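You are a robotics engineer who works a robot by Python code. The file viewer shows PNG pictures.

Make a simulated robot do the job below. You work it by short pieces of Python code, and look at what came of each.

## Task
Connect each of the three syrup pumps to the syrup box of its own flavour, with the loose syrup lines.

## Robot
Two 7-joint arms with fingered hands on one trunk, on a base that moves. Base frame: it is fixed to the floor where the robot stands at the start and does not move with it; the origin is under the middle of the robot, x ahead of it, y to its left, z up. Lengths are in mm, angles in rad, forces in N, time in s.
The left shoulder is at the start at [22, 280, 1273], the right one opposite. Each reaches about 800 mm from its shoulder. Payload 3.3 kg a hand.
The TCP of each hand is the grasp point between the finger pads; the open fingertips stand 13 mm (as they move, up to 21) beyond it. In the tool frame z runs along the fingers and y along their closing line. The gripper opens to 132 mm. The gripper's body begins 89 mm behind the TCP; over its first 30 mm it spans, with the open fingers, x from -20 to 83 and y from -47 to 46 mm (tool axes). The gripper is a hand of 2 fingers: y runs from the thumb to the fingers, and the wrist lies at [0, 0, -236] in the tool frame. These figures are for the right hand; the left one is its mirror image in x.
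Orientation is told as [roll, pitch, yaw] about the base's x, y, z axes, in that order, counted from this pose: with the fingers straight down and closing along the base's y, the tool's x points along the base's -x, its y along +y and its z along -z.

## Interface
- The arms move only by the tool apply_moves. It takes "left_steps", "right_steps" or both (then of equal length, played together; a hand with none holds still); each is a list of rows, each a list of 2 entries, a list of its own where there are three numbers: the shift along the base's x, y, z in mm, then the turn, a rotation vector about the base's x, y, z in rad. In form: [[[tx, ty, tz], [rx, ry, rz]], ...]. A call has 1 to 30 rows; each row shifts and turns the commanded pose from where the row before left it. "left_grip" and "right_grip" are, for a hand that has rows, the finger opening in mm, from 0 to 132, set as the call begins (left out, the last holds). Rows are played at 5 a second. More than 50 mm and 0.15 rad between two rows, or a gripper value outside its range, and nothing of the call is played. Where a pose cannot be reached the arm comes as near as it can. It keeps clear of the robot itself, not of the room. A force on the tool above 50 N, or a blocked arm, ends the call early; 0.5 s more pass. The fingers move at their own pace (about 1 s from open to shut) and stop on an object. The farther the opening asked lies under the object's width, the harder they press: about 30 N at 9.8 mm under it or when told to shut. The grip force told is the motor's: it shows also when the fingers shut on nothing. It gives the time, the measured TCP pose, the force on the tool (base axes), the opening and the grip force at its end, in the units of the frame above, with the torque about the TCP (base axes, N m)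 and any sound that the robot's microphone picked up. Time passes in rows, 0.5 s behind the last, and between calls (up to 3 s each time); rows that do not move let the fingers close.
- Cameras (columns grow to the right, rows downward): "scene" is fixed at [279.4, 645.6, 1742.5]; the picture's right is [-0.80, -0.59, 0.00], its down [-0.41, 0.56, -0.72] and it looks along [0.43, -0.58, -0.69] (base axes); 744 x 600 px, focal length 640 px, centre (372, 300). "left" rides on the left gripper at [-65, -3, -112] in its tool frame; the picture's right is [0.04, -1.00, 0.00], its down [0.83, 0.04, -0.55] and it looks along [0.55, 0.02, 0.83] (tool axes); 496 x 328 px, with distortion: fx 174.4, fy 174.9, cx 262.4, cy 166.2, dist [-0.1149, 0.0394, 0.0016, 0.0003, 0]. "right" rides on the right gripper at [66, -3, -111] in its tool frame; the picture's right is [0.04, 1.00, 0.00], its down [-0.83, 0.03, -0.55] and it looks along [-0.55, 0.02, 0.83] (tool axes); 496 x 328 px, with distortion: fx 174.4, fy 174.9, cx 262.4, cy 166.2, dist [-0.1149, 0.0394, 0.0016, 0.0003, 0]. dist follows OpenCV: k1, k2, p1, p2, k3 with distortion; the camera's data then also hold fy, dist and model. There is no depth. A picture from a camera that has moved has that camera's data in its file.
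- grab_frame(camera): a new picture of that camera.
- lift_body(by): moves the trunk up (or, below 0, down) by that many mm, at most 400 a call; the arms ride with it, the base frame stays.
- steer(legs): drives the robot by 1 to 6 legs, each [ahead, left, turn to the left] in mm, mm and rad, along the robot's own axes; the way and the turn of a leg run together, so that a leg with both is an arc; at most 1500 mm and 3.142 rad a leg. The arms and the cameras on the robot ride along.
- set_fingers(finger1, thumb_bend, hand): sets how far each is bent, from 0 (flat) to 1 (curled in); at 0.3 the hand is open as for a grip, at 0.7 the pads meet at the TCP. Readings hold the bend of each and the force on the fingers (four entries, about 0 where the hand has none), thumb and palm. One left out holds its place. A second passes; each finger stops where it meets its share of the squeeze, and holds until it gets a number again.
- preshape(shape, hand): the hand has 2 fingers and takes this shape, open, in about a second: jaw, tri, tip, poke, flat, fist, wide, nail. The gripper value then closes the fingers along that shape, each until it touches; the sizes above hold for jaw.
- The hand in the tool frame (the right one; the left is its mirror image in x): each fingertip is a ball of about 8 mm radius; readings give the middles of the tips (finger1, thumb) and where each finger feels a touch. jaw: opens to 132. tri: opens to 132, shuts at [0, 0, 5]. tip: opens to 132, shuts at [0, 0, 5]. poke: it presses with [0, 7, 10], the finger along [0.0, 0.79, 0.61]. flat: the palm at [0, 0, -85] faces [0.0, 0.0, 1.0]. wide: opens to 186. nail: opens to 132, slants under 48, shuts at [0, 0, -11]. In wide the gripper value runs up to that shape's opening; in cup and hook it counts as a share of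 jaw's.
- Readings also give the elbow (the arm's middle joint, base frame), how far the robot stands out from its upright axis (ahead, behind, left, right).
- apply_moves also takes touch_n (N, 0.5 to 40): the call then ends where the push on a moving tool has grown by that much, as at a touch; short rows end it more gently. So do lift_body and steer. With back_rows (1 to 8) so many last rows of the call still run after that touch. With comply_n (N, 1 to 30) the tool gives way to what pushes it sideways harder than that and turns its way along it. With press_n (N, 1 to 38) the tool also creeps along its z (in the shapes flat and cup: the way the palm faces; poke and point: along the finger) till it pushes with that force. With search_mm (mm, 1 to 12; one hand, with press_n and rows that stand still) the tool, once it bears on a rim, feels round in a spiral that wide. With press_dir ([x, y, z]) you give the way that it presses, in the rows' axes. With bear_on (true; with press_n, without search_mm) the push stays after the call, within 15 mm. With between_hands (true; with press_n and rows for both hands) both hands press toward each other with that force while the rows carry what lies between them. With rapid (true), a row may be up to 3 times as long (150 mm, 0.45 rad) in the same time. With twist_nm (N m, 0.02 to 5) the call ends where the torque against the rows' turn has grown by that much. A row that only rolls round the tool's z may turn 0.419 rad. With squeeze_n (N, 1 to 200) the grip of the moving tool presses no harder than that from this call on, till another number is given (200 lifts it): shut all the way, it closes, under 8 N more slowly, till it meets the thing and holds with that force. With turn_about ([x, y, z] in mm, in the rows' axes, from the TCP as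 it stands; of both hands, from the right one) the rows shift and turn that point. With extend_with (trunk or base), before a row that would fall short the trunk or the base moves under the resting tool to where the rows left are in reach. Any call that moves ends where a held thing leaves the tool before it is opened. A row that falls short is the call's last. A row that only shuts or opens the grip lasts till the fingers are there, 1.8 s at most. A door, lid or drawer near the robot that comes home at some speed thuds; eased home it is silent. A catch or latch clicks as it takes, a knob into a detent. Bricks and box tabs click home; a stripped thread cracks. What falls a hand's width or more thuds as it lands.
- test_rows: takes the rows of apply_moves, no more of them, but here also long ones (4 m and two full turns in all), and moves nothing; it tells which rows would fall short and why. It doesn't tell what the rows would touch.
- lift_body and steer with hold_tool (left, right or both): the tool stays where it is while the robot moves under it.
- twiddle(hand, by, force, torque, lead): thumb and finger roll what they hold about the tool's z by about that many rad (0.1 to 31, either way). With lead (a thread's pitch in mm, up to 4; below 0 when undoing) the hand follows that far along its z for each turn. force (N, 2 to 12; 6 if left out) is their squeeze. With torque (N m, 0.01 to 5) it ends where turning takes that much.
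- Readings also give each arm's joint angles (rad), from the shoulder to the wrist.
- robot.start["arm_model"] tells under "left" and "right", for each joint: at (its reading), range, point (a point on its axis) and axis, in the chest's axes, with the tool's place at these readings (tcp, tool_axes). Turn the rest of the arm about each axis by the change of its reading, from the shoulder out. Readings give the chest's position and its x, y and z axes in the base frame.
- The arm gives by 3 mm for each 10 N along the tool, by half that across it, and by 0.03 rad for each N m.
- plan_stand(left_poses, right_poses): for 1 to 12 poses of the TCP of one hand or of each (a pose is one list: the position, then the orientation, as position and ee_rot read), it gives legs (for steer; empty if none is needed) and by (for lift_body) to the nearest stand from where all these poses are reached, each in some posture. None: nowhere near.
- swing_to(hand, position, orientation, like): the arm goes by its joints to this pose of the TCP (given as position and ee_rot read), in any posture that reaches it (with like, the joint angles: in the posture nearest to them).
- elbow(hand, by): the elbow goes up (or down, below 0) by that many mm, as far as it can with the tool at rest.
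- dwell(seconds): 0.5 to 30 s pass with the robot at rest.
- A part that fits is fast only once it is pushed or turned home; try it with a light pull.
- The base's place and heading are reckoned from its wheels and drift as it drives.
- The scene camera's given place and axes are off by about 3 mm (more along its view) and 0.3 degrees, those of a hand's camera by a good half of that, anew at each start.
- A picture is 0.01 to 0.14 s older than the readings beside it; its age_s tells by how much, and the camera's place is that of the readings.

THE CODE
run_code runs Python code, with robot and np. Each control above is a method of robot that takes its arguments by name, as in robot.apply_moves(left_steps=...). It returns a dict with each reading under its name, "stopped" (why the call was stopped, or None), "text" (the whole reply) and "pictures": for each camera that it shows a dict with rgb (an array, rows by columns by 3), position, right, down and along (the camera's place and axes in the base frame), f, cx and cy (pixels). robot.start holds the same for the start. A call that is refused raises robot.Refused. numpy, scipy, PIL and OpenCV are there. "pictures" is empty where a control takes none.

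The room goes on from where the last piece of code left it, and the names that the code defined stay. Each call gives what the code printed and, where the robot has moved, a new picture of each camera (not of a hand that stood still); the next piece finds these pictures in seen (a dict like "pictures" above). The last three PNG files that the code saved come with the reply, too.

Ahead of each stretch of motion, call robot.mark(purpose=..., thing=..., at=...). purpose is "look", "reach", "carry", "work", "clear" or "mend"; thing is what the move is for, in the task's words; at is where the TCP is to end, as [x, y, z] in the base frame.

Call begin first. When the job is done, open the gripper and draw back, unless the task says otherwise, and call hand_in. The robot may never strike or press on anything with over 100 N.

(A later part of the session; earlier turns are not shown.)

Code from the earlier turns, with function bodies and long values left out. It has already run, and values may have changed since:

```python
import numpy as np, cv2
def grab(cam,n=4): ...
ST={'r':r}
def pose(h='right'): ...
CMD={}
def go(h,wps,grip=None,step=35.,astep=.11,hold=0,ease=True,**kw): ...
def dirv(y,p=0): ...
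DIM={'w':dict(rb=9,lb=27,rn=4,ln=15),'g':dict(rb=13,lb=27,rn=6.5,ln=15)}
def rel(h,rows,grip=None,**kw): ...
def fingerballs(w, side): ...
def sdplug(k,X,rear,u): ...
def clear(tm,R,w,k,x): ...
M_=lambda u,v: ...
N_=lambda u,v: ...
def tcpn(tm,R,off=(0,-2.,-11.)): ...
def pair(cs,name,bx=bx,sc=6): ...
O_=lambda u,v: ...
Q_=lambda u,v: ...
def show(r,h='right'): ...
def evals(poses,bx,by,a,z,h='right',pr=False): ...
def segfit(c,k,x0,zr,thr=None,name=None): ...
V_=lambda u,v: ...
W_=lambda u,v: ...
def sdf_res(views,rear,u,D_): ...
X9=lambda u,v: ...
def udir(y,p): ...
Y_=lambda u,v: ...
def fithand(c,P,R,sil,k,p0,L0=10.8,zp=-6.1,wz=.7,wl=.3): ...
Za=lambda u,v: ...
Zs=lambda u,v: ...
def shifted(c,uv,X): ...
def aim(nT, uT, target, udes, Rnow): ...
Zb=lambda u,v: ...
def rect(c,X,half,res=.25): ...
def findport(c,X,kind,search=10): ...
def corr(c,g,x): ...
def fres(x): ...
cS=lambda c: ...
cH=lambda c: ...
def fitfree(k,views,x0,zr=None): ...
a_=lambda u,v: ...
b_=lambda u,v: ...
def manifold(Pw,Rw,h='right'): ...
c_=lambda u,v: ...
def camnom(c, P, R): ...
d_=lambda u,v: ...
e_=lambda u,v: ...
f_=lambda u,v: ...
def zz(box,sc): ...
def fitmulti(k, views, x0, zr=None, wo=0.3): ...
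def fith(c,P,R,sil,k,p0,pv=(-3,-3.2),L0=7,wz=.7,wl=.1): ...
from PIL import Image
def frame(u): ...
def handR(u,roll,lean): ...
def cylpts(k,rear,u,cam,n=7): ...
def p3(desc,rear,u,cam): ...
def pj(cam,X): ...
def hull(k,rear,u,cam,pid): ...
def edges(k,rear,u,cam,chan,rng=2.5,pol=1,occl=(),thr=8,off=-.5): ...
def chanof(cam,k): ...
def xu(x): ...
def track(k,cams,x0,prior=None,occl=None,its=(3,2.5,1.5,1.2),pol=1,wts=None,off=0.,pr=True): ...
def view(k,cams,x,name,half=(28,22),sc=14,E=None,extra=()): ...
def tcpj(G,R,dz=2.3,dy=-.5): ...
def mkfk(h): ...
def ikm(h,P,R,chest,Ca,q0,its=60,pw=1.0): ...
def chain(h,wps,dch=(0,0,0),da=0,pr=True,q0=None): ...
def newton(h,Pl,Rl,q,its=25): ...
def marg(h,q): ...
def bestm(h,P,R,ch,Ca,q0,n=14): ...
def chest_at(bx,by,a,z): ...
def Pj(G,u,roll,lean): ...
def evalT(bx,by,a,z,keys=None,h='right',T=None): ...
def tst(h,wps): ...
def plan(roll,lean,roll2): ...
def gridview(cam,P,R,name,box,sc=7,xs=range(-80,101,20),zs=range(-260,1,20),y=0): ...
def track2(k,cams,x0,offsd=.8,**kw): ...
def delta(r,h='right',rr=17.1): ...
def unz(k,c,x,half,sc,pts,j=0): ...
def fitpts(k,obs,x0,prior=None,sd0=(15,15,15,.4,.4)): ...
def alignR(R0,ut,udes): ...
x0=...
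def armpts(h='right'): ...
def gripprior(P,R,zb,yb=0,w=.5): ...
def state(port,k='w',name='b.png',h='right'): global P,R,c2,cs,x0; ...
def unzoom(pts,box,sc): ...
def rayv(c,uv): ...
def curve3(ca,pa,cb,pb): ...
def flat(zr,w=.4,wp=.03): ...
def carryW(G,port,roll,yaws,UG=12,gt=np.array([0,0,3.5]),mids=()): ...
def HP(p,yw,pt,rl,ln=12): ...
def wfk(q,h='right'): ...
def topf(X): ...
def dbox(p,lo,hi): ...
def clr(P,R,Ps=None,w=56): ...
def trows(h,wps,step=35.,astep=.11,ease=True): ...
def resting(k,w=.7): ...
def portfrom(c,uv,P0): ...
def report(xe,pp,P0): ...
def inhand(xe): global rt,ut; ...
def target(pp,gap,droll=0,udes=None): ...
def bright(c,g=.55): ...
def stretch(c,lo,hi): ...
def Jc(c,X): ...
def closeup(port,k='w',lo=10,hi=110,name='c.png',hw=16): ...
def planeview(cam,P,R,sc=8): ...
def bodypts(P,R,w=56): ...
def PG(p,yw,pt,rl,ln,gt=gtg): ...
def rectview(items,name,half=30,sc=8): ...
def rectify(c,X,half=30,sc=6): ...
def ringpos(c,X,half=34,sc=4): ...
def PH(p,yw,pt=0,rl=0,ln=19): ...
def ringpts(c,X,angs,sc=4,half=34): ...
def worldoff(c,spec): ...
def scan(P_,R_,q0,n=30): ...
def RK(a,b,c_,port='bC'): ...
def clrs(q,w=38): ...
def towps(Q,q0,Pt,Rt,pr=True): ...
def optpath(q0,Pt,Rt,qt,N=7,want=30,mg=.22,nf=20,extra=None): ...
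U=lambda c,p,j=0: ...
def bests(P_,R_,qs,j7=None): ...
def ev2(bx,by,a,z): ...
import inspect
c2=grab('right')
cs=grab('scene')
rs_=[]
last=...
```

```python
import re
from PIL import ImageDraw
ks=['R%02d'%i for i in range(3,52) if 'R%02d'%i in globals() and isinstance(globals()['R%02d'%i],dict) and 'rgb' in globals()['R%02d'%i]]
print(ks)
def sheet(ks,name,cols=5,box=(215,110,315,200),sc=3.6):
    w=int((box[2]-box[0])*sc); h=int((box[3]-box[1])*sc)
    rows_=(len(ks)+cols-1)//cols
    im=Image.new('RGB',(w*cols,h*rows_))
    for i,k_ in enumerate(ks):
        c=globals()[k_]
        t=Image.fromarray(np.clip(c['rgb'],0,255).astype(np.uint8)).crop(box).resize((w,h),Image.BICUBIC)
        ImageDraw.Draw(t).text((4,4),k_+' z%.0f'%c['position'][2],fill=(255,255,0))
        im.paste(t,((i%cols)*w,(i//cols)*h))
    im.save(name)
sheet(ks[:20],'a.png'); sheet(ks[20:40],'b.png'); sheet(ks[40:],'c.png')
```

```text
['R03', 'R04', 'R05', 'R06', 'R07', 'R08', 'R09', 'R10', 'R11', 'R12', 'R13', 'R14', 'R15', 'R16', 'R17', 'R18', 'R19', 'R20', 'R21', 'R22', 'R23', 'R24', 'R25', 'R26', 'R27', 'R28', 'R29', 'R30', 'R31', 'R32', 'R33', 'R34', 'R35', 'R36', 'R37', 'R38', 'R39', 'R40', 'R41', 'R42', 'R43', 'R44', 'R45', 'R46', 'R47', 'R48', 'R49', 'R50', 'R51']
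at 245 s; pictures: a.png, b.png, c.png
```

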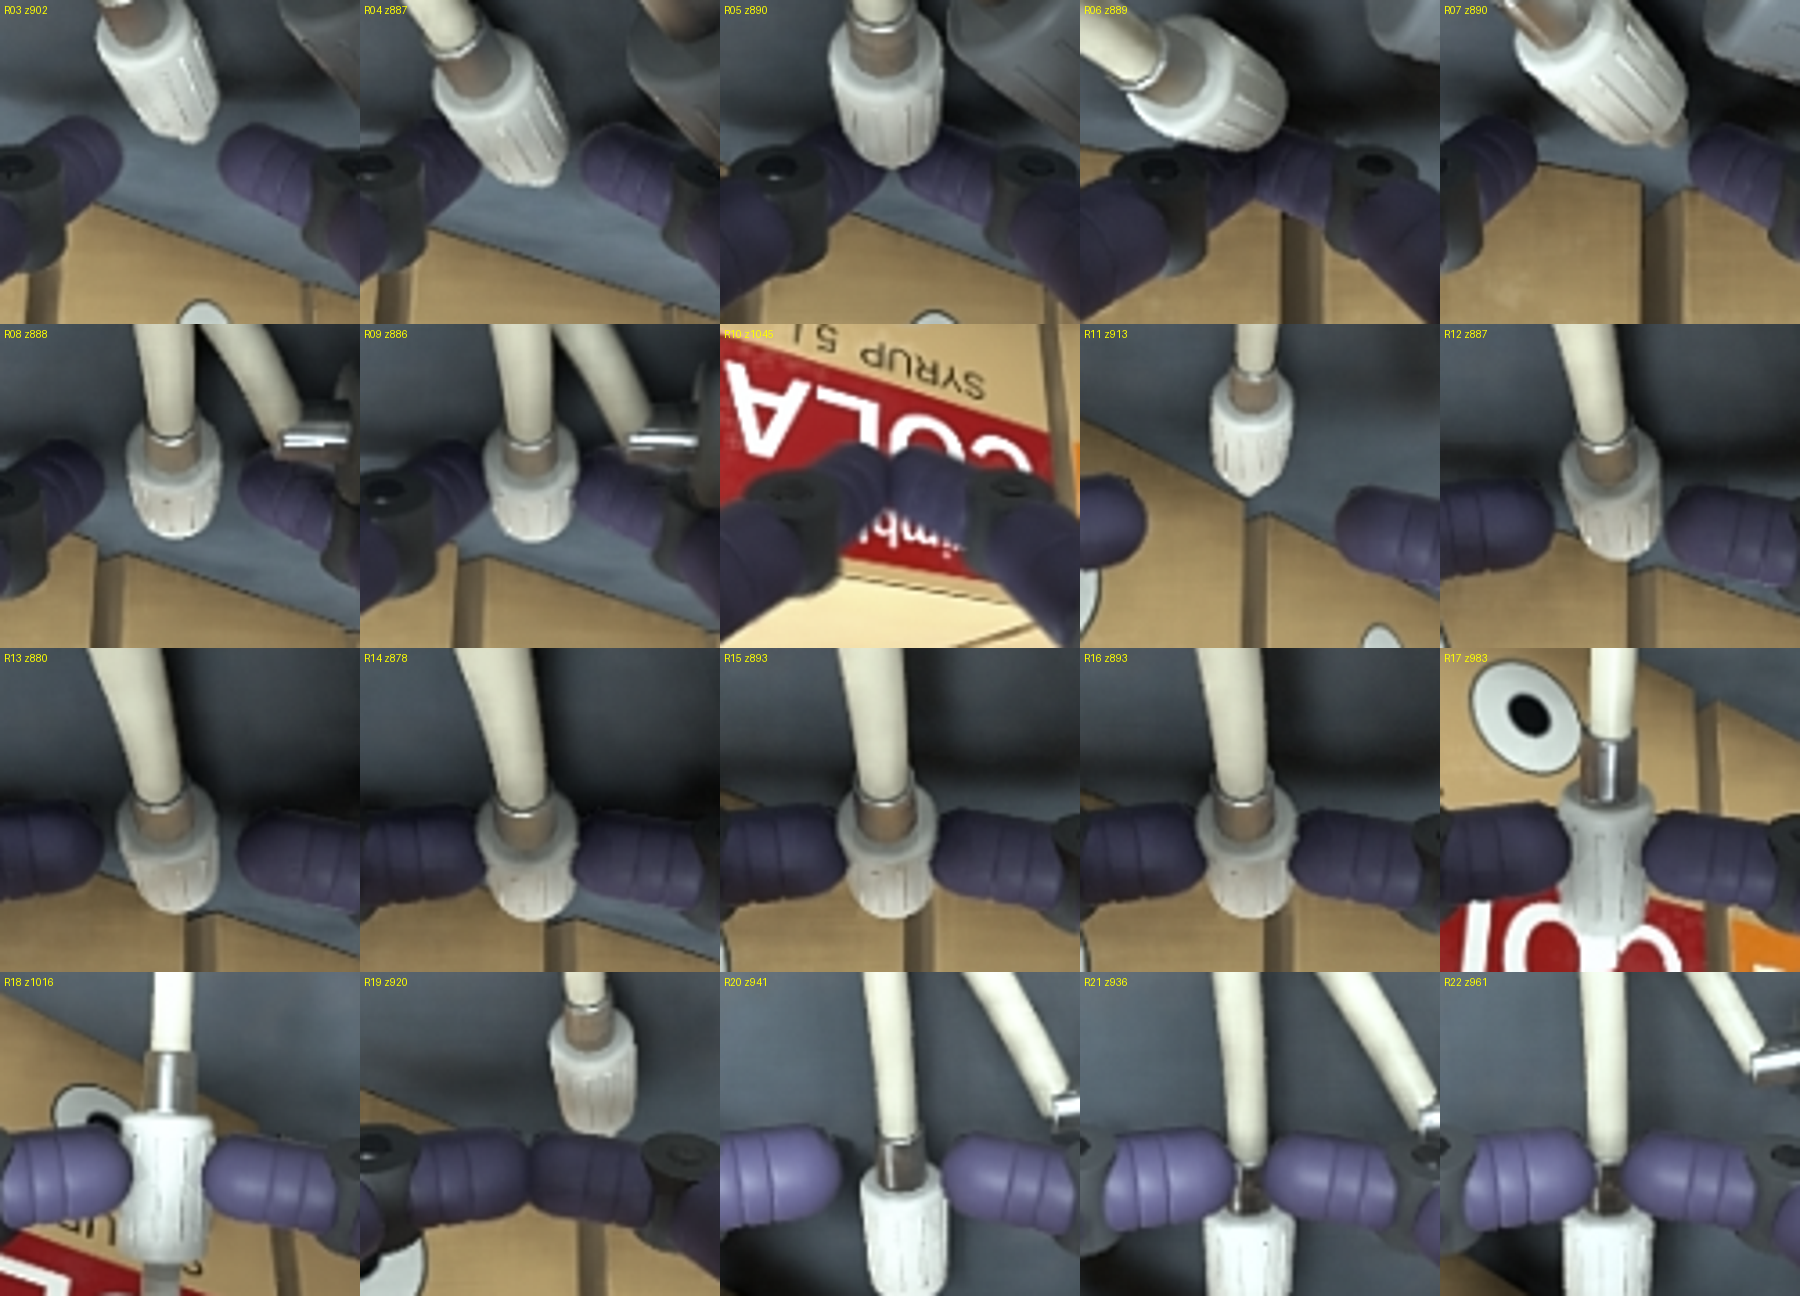

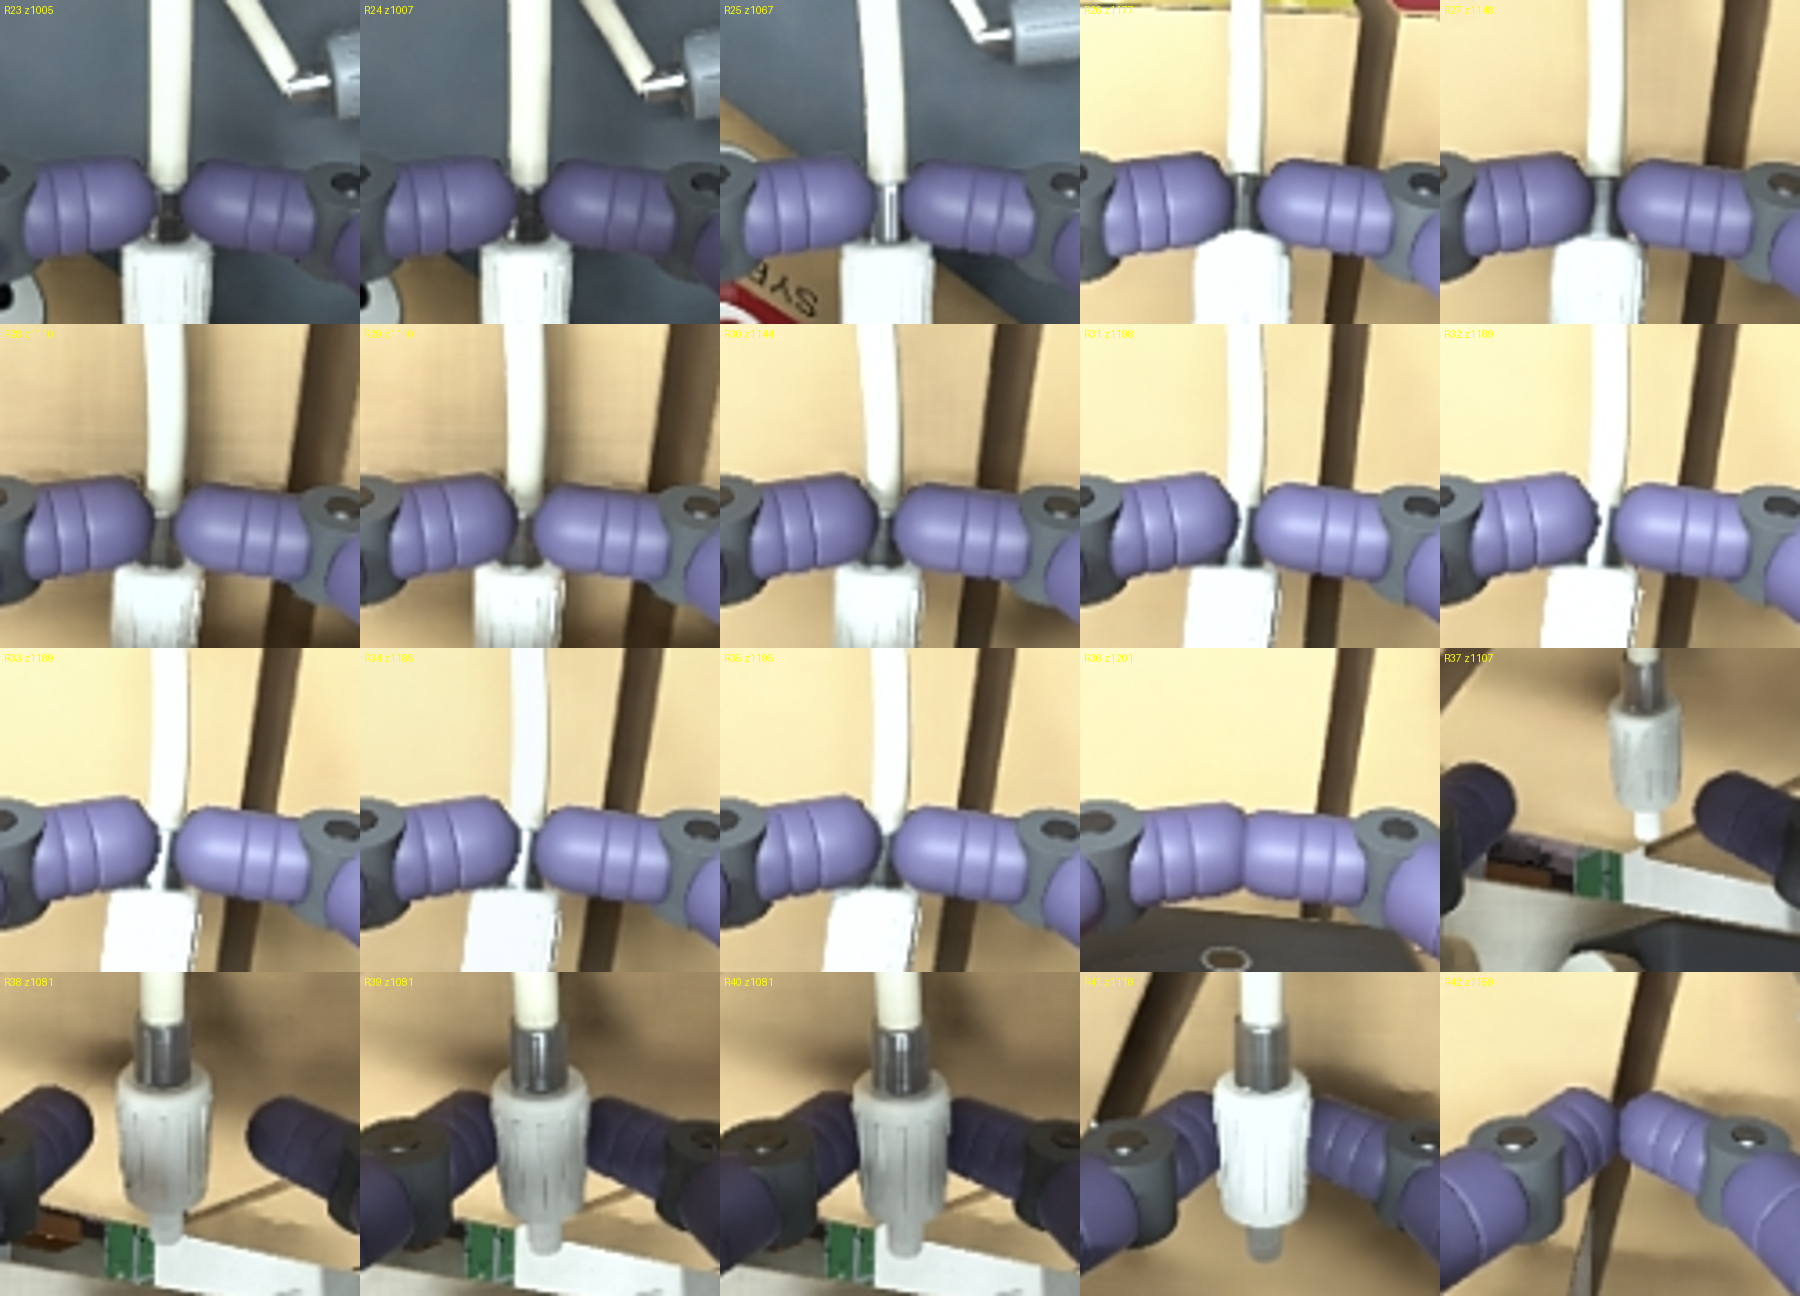

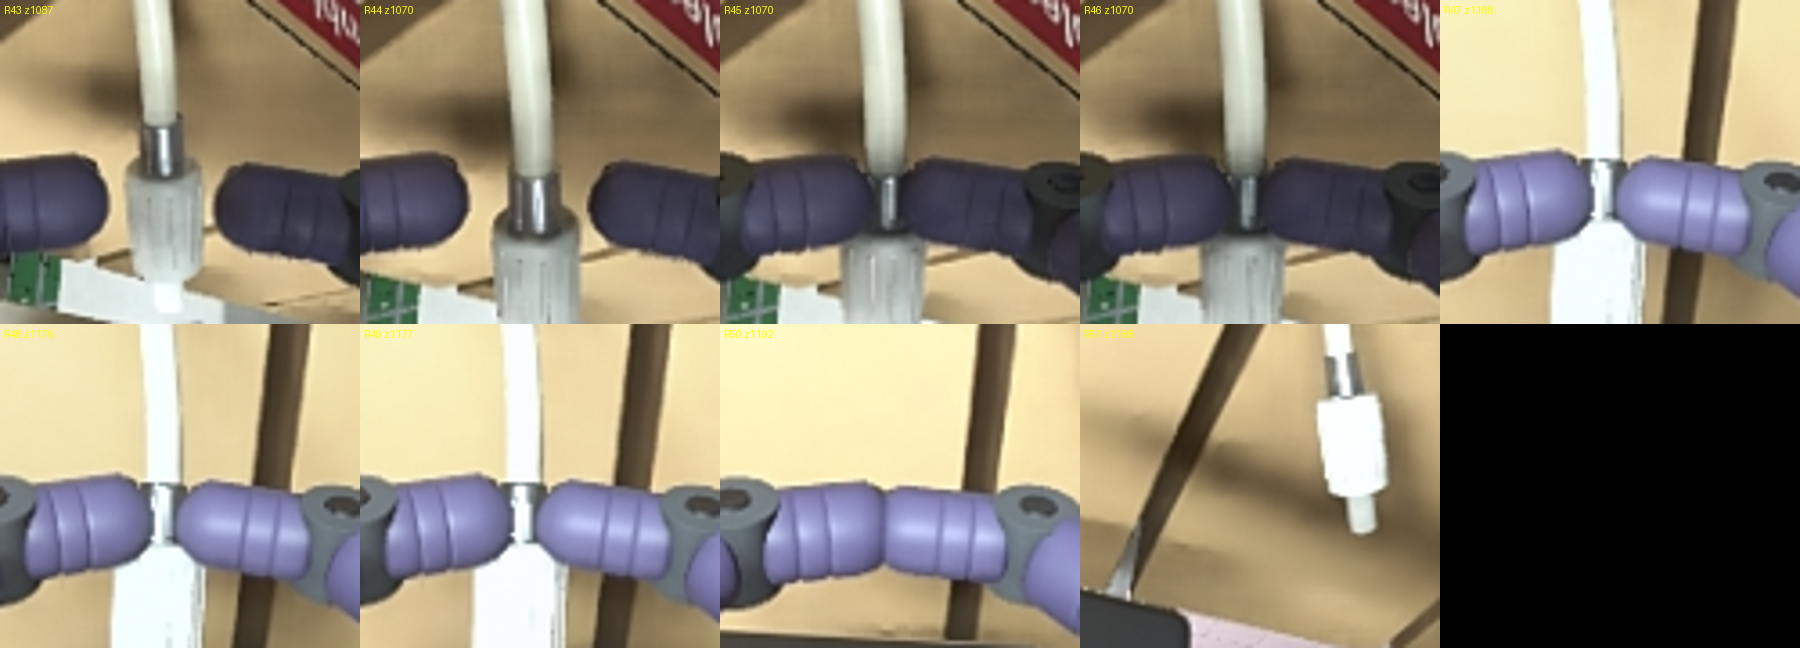

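```python
P,R=pose()
robot.mark(purpose='mend',thing='white plug of the lemon syrup line',at=[float(v) for v in P])
r=rel('right',[([0,0,0],[0,0,0])],grip=27)
r=ST['r']
print({k_:r.get('right_'+k_) for k_ in ['position','width','fingertips','touch','finger forces','contact_force']})
c2=grab('right'); cs=grab('scene'); P,R=pose()
x0=np.array([591.5,112,831,np.radians(-52),0.])
view('w',[c2,cs],x0,'b.png',half=(32,26),sc=12)
```

```text
t 246.8 stopped: None
  position [597.0, 102.2, 844.2];  ee_rot [0.003, -0.351, -0.77];  contact_force [0.6, 0.2, -0.8];  wrist_torque [-0.04, -0.02, 0.0];  width 28.6;  gripper_force 0.1;  fingertips [[0.5, 21.6, 4.4], [0.0, -22.4, 5.3]];  finger forces [0.0, 0.0, 0.0, 0.0, 0.0, 0.0];  bend [0.62, 0.62];  joint angles [-0.188, 1.585, -0.979, 2.056, -0.759, -0.653, 2.564];
{'position': [597.0, 102.2, 844.2], 'width': 28.6, 'fingertips': [[0.5, 21.6, 4.4], [0.0, -22.4, 5.3]], 'touch': None, 'finger forces': [0.0, 0.0, 0.0, 0.0, 0.0, 0.0], 'contact_force': [0.6, 0.2, -0.8]}
at 247 s; pictures: scene, right, b.png
```

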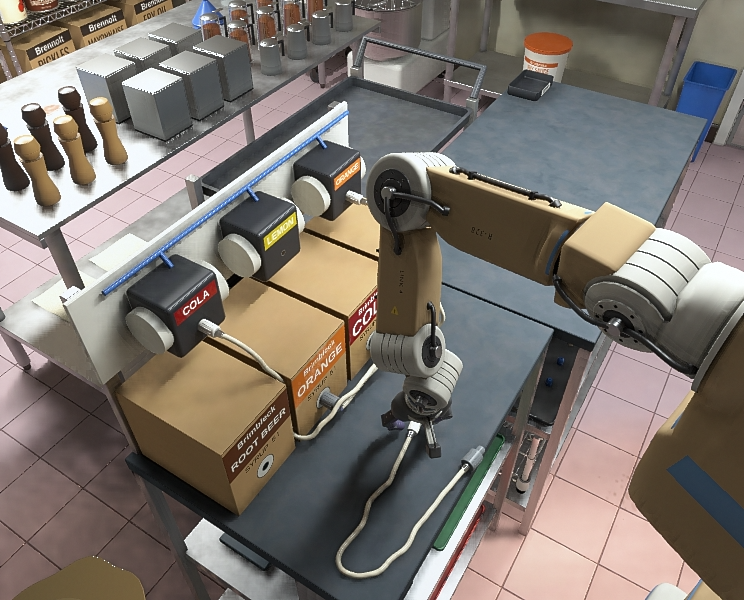

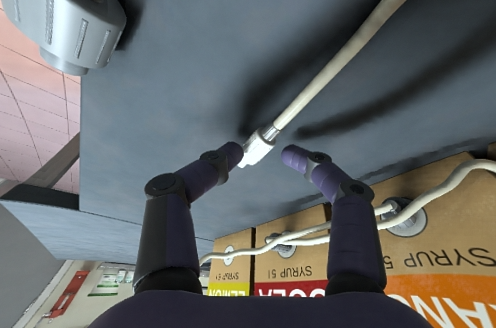

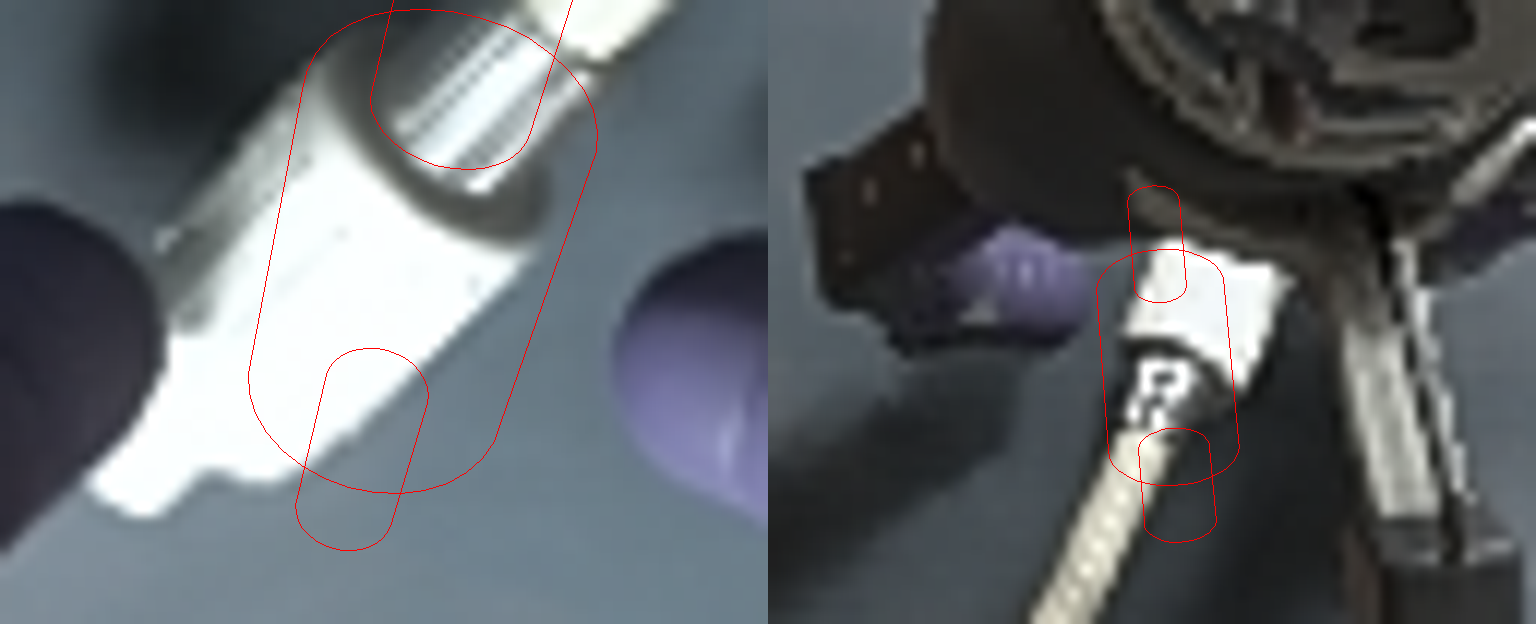

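```python
half=(32,26); sc=12
ob=[(c2,0,unz('w',c2,x0,half,sc,[(300,65),(250,130),(200,195),(165,238),(530,255),(470,315),(400,390),(330,450),(280,480),(240,477),(548,200),(335,35)],0),1),
    (c2,1,unz('w',c2,x0,half,sc,[(160,410),(125,450),(92,485),(140,515),(175,500),(200,477)],0),1)]
xe=fitpts('w',ob,np.array([593,112,831,np.radians(-75),0.]),flat(830.5,w=0.1,wp=0.3))
print(xe, np.degrees(xe[3:]))
view('w',[c2,cs],xe,'b.png',half=(32,26),sc=12)
```

```text
rear [592.8 109.  831. ] yaw,pitch [-73.  -2.] sd [0.2 0.3 0.2 0.6 0.8] res px [-0.1 -0.1 -0.  -0.1 -0.2 -0.2 -0.5  0.1  0.2  0.5  0.2  0.   2.1  2.  -0.5  0.   0.3  0.1 -0.  -0.1]
[592.78 108.98 830.96  -1.27  -0.04] [-73.03  -2.04]
at 247 s; pictures: b.png
```

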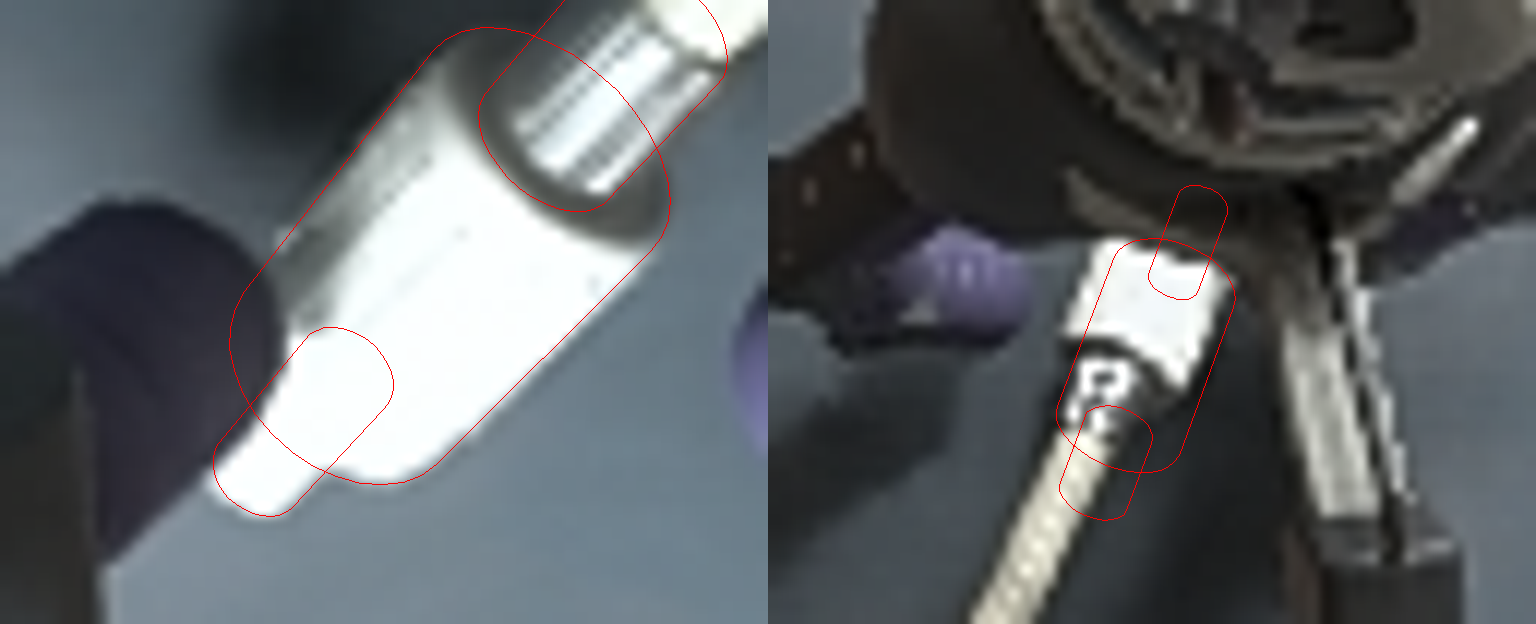

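```python
xW=xe.copy()
uW=dirv(xW[3],0) if True else None
print(uW)
G=xW[:3]+12*uW; G[2]=831
print(G)
print([ (j['range']) for j in robot.start['arm_model']['right']['joints']] if 'joints' in robot.start['arm_model']['right'] else robot.start['arm_model']['right'].keys())
for yw in (-73,-65,-58):
    for ln in (20,12,5):
        Pq,Rq=PG(G,yw,0,0,ln)
        t=trows('right',[(Pq,Rq)])
        print(yw,ln,t[:200].replace('\n',' '))
```

```text
[ 0.29 -0.96  0.  ]
[596.28  97.5  831.  ]
dict_keys(['at', 'range', 'point', 'axis', 'slides', 'tcp', 'tool_axes'])
-73 20 every row is in reach
-73 12 every row is in reach
-73 5 every row is in reach
-65 20 every row is in reach
-65 12 every row is in reach
-65 5 every row is in reach
-58 20 every row is in reach
-58 12 every row is in reach
-58 5 every row is in reach
at 247 s; pictures: scene
```

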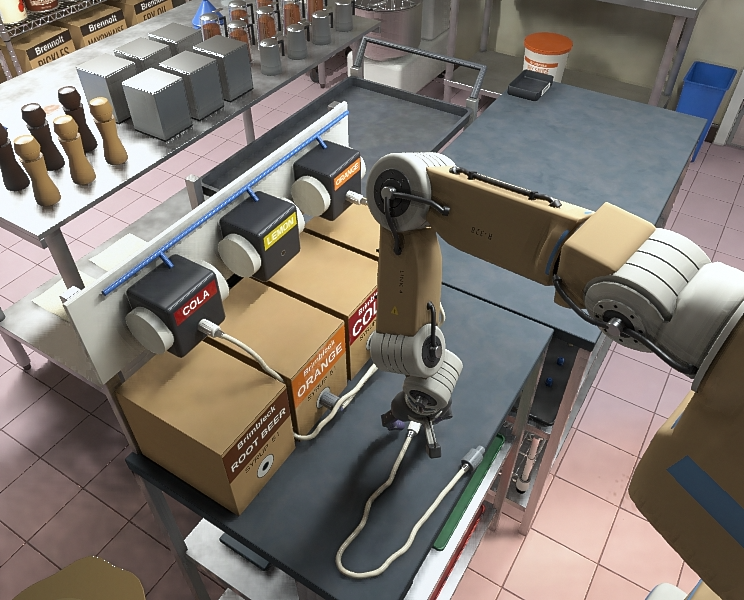

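```python
LN=14
P1,R1=PG(G+[0,0,7],-66,0,0,16)
P2,R2=PG(G+[0,0,3.5],-73,0,0,LN)
robot.mark(purpose='mend',thing='white plug of the lemon syrup line',at=[float(v) for v in P2-[0,0,4]])
r=go('right',[(P1,R1),(P2,R2)],grip=27)
c2=grab('right'); P,R=pose()
xe=track('w',[c2],xW,prior=flat(831,w=0.3,wp=0.1))
print(xe,np.degrees(xe[3:]))
inhand(xe)
view('w',[c2],xe,'b.png',half=(36,26),sc=14)
```

```text
t 248.5 stopped: None
  position [598.1, 98.0, 836.1];  ee_rot [-0.004, -0.246, -1.273];  contact_force [-0.2, -0.1, -0.5];  wrist_torque [0.02, 0.05, -0.01];  width 28.6;  gripper_force 0.0;  fingertips [[0.5, 21.6, 4.4], [0.0, -22.4, 5.3]];  finger forces [0.1, 0.0, 0.0, 0.1, 0.1, 0.0];  bend [0.62, 0.62];  joint angles [-0.204, 1.648, -1.021, 1.93, -0.6, -0.328, 2.908];
rear [594.4 109.4 831.5] yaw,pitch [-76.   -1.6] sd [0.16 0.36 0.38] [0.25 0.68] n [30] rms 0.19
(array([594.37, 109.44, 831.46,  -1.33,  -0.03]), [[((0, 0, np.float64(2.0), np.float64(9.139432042159937), np.float64(1.4742383342449639)), array([250.05, 141.03]), array([-1.  , -0.05])), ((0, 0, np.float64(5.849202066173824), np.float64(9.139432042159937), np.float64(1.4742383342449639)), array([249.45, 144.99]), array([-1.  , -0.05])), ((0, 0, np.float64(9.698404132347648), np.float64(9.139432042159937), np.float64(1.4742383342449639)), array([249.36, 148.82]), array([-1.  , -0.05])), ((0, 0, np.float64(13.547606198521473), np.float64(9.139432042159937), np.float64(1.4742383342449639)), array([248.68, 152.45]), array([-1.  , -0.05])), ((0, 0, np.float64(17.396808264695295), np.float64(9.139432042159937), np.float64(1.4742383342449639)), array([248.71, 155.96]), array([-1.  , -0.05])), ((0, 0, np.float64(21.246010330869122), np.float64(9.139432042159937), np.float64(1.4742383342449639)), array([248.65, 159.33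]), array([-1.  , -0.05])), ((0, 0, np.float64(25.095212397042946), np.float64(9.139432042159937), np.float64(1.4742383342449639)), array([248.69, 162.56]), array([-1.  , -0.05])), ((0, 0, np.float64(2.0), np.float64(9.139432042159937), np.float64(-1.4742383342449639)), array([275.33, 144.16]), array([0.98, 0.19])), ((0, 0, np.float64(5.849202066173824), np.float64(9.139432042159937), np.float64(-1.4742383342449639)), array([274.58, 148.07]), array([0.98, 0.19])), ((0, 0, np.float64(9.698404132347648), np.float64(9.139432042159937), np.float64(-1.4742383342449639)), array([273.55, 151.76]), array([0.98, 0.19])), ((0, 0, np.float64(13.547606198521473), np.float64(9.139432042159937), np.float64(-1.4742383342449639)), array([272.86, 155.35]), array([0.98, 0.19])), ((0, 0, np.float64(17.396808264695295), np.float64(9.139432042159937), np.float64(-1.4742383342449639)), array([272.48, 158.84]), array([0.98, 0.19])), ((0, 0, np.float64(21.246010330869122), np.float64(9.139432042159937), np.float64(-1.4742383342449639)), array([271.84, 162.14]), array([0.98, 0.19])), ((0, 0, np.float64(25.095212397042946), np.float64(9.139432042159937), np.float64(-1.4742383342449639)), array([270.93, 165.24]), array([0.98, 0.19])), ((0, 1, 0, np.float64(9.139432042159937), np.float64(1.6242383342449638)), array([250.45, 137.7 ]), array([-0.97, -0.24])), ((0, 1, 0, np.float64(9.139432042159937), np.float64(4.153162199819679)), array([273.94, 136.61]), array([ 0.78, -0.63])), ((0, 1, 0, np.float64(9.139432042159937), np.float64(4.658946972934622)), array([275.54, 140.76]), array([ 1., -0.])), ((0, 2, np.float64(27.095212397042946), np.float64(9.139432042159937), np.float64(-1.324238334244964)), array([270.35, 168.07]), array([0.93, 0.36])), ((0, 2, np.float64(27.095212397042946), np.float64(9.139432042159937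), np.float64(-0.8828255561633094)), array([267.97, 171.26]), array([0.66, 0.75])), ((0, 2, np.float64(27.095212397042946), np.float64(9.139432042159937), np.float64(0.8828255561633092)), array([250.58, 168.94]), array([-0.74,  0.68])), ((0, 2, np.float64(27.095212397042946), np.float64(9.139432042159937), np.float64(1.324238334244964)), array([248.78, 165.46]), array([-0.99,  0.11])), ((1, 0, np.float64(39.96288107665974), np.float64(3.7258669395678874), np.float64(1.5314835998399636)), array([254.44, 173.95]), array([-1.  , -0.09])), ((1, 0, np.float64(39.96288107665974), np.float64(3.7258669395678874), np.float64(-1.5314835998399636)), array([262.85, 174.96]), array([0.99, 0.15])), ((1, 2, np.float64(41.96288107665974), np.float64(3.7258669395678874), np.float64(-1.3814835998399637)), array([262.71, 176.9 ]), array([0.94, 0.34])), ((1, 2, np.float64(41.96288107665974), np.float64(3.7258669395678874), np.float64(-0.9209890665599758)), array([261.8 , 178.36]), array([0.67, 0.74])), ((1, 2, np.float64(41.96288107665974), np.float64(3.7258669395678874), np.float64(-0.4604945332799879)), array([259.96, 178.75]), array([0.26, 0.97])), ((1, 2, np.float64(41.96288107665974), np.float64(3.7258669395678874), np.float64(0.0)), array([258.11, 178.97]), array([-0.14,  0.99])), ((1, 2, np.float64(41.96288107665974), np.float64(3.7258669395678874), np.float64(0.4604945332799879)), array([256.21, 178.58]), array([-0.45,  0.89])), ((1, 2, np.float64(41.96288107665974), np.float64(3.7258669395678874), np.float64(0.9209890665599758)), array([254.74, 177.44]), array([-0.81,  0.58])), ((1, 2, np.float64(41.96288107665974), np.float64(3.7258669395678874), np.float64(1.3814835998399637)), array([254.42, 175.83]), array([-1.  ,  0.09]))]]) []
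Traceback (most recent call last):
  File "code191", line 9, in <module>
    inhand(xe)
    ~~~~~~^^^^
  File "code128", line 4, in inhand
    rear,u=xu(xe); ut=R.T@u; rt=R.T@(rear-P)
           ~~^^^^
  File "code88", line 7, in xu
    def xu(x): return np.array(x[:3]),dirv(x[3],x[4])
                      ~~~~~~~~^^^^^^^
ValueError: setting an array element with a sequence. The requested array has an inhomogeneous shape after 1 dimensions. The detected shape was (2,) + inhomogeneous part.
at 248 s; pictures: scene, right
```

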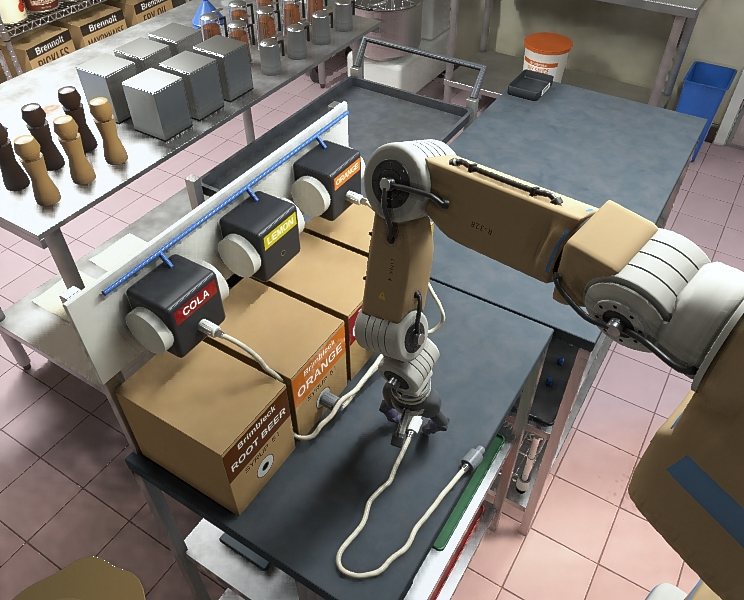

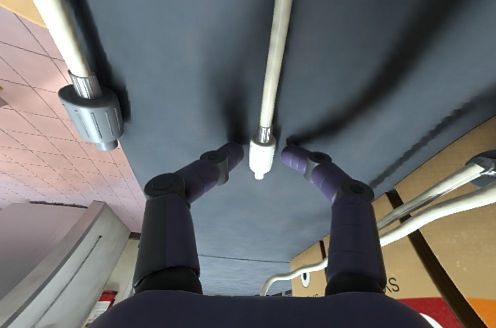

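```python
xe=xe[0] if isinstance(xe,tuple) else xe
P,R=pose()
inhand(xe)
xe2,E=track('w',[c2],xe,prior=None)
inhand(xe2)
view('w',[c2],xe,'b.png',half=(36,26),sc=16)
print(CMD)
```

```text
rear [594.2 109.9 832.2] yaw,pitch [-76.  -2.] sd [0.23 0.56 0.74] [0.24 0.8 ] n [30] rms 0.17
{'right': (array([595.95,  98.59, 839.06]), array([[-0.28,  0.96,  0.07],
       [ 0.93,  0.29, -0.23],
       [-0.24, -0.  , -0.97]]))}
at 248 s; pictures: b.png
```

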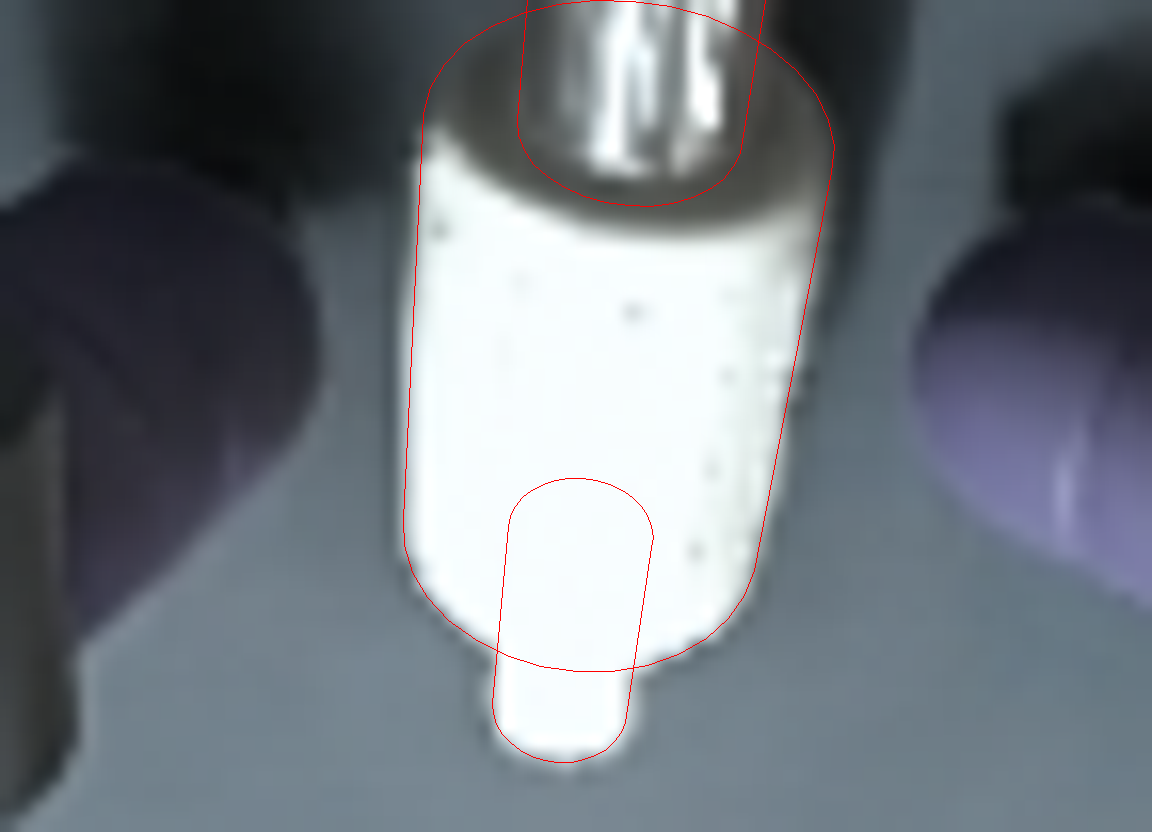

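```python
def axis_at(xe,P,R,pr=True):
    rear,u=xu(xe); ut_=R.T@u; rt_=R.T@(rear-P)
    s=(np.array([0.25,-0.4,4.85])-rt_)@ut_
    g=rt_+s*ut_
    if pr: print('u=%.1f'%s,'axis in tool',np.round(g,2),'ut',np.round(ut_,3))
    return s,g,ut_
axis_at(xe,P,R); axis_at(xe2,P,R)
print(R.T@(c2['position']-P))
```

```text
u=13.0 axis in tool [ 0.34 -0.89  5.07] ut [-0.96 -0.05  0.27]
u=13.5 axis in tool [ 0.18 -0.93  4.52] ut [-0.96 -0.05  0.28]
[  65.22   -2.61 -111.53]
at 248 s; pictures: none, as the robot has not moved
```

```python
sh=-R[:,1]*0.4+R[:,0]*0.6; sh[2]=0
r=rel('right',[(list(sh/2+[0,0,-0.8]),[0,0,0])]*2+[([0,0,-0.8],[0,0,0])]*4,touch_n=2.0)
r=ST['r']
print({k_:r.get('right_'+k_) for k_ in ['position','width','fingertips','touch','finger forces','contact_force']})
c2=grab('right'); P,R=pose()
xe,E=track('w',[c2],xe,prior=flat(831.5,w=0.2,wp=0.1)); axis_at(xe,P,R)
xe2,E=track('w',[c2],xe,prior=None); axis_at(xe2,P,R)
view('w',[c2],xe,'b.png',half=(36,26),sc=16)
```

```text
t 249.8 stopped: stopped in row 4 (right hand): the force on the tool changed by as much as was asked; the commanded pose now lies on the row's line, as far along as the tool got
  position [596.8, 99.3, 835.1];  ee_rot [-0.004, -0.244, -1.273];  contact_force [0.2, -0.2, 1.1];  wrist_torque [0.01, 0.02, -0.02];  width 28.8;  gripper_force 0.1;  fingertips [[0.5, 21.6, 4.4], [0.3, -22.1, 3.9]];  touch [None, [4.8, -24.3, 14.7]];  finger forces [0.2, 0.1, 0.0, 0.0, 0.7, 0.0];  bend [0.62, 0.62];  joint angles [-0.204, 1.641, -1.021, 1.929, -0.6, -0.33, 2.904];
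{'position': [596.8, 99.3, 835.1], 'width': 28.8, 'fingertips': [[0.5, 21.6, 4.4], [0.3, -22.1, 3.9]], 'touch': [None, [4.8, -24.3, 14.7]], 'finger forces': [0.2, 0.1, 0.0, 0.0, 0.7, 0.0], 'contact_force': [0.2, -0.2, 1.1]}
rear [593.2 109.7 831.8] yaw,pitch [-75.8  -1.1] sd [0.15 0.34 0.28] [0.25 0.63] n [29] rms 0.16
u=11.9 axis in tool [-0.05 -0.94  3.63] ut [-0.96 -0.05  0.26]
rear [593.  110.4 832.8] yaw,pitch [-75.8  -1.8] sd [0.25 0.61 0.76] [0.27 0.8 ] n [29] rms 0.16
u=12.7 axis in tool [-0.28 -1.02  2.85] ut [-0.96 -0.05  0.27]
at 250 s; pictures: scene, b.png
```

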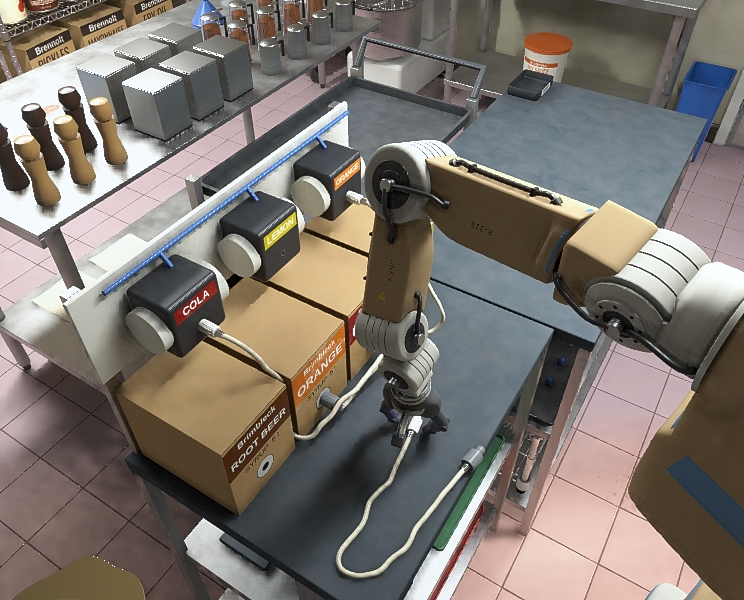

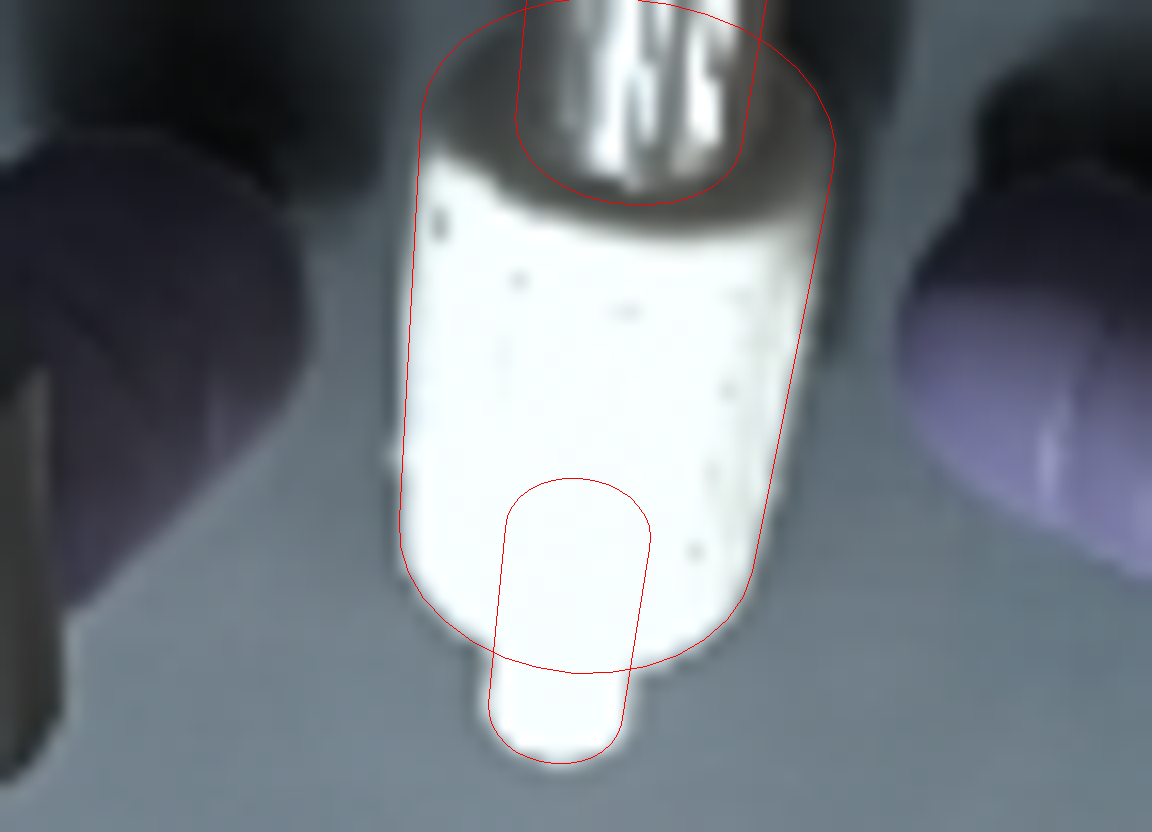

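```python
def rd(r=None,tag=''):
    r=r or ST['r']
    tp=np.array(r['right_fingertips']); tc=r.get('right_touch')
    s='%s t=%.1f P=%s w=%.1f gf=%.1f ff=%s F=%s tips=%s touch=%s'%(tag,r['time'],r['right_position'],r['right_width'],r['right_gripper_force'],[r['right_finger forces'][0],r['right_finger forces'][4]],r['right_contact_force'],tp.tolist(),tc)
    dl=None
    try:
        import io,contextlib
        with contextlib.redirect_stdout(io.StringIO()):
            dl=delta(r,rr=13.8)
    except Exception as e: pass
    print(s,'delta',dl)
    return dl
import io,contextlib
def q(f,*a,**k):
    with contextlib.redirect_stdout(io.StringIO()):
        return f(*a,**k)
q(rel,'right',[([0,0,0],[0,0,0])],grip=0,squeeze_n=25)
dl=rd(tag='closed')
ca=grab('right',1)
```

```text
closed t=250.4 P=[596.5, 99.1, 835.4] w=16.8 gf=4.2 ff=[0.8, 2.4] F=[-0.4, -0.4, 1.9] tips=[[0.0, 17.3, 5.5], [0.2, -15.5, 5.1]] touch=[[1.6, 10.5, 6.7], [3.7, -14.2, 11.5]] delta (array([ 2.3, 11.9]), array([3.1, 6.5]))
at 250 s; pictures: scene, right
```

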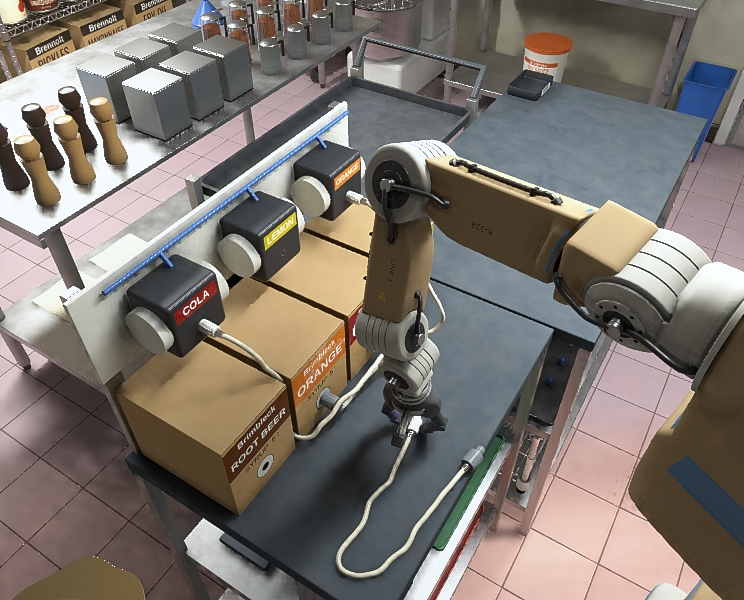

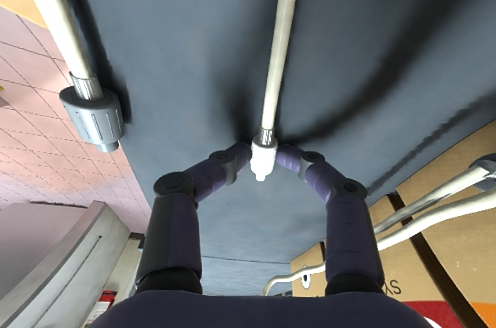

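```python
ST['r']=robot.dwell(seconds=0.5)
rd(tag='settled')
c2=grab('right',2); P,R=pose()
xe,E=track('w',[c2],xe,prior=flat(831.5,w=0.2,wp=0.1)); axis_at(xe,P,R)
view('w',[c2],xe,'b.png',half=(36,26),sc=16)
```

```text
settled t=251.0 P=[597.2, 99.3, 834.8] w=15.9 gf=16.9 ff=[20.0, 20.0] F=[-0.6, 0.8, -0.2] tips=[[0.2, 15.4, 4.1], [0.0, -12.9, 3.8]] touch=[[0.2, 9.6, 4.1], [0.6, -7.5, 5.2]] delta (array([0. , 3.4]), array([0. , 1.5]))
rear [594.1 110.  831.7] yaw,pitch [-74.9  -1. ] sd [0.13 0.26 0.27] [0.24 0.54] n [25] rms 0.17
u=12.1 axis in tool [-0.12 -0.25  3.47] ut [-0.96 -0.03  0.26]
at 251 s; pictures: scene, b.png
```

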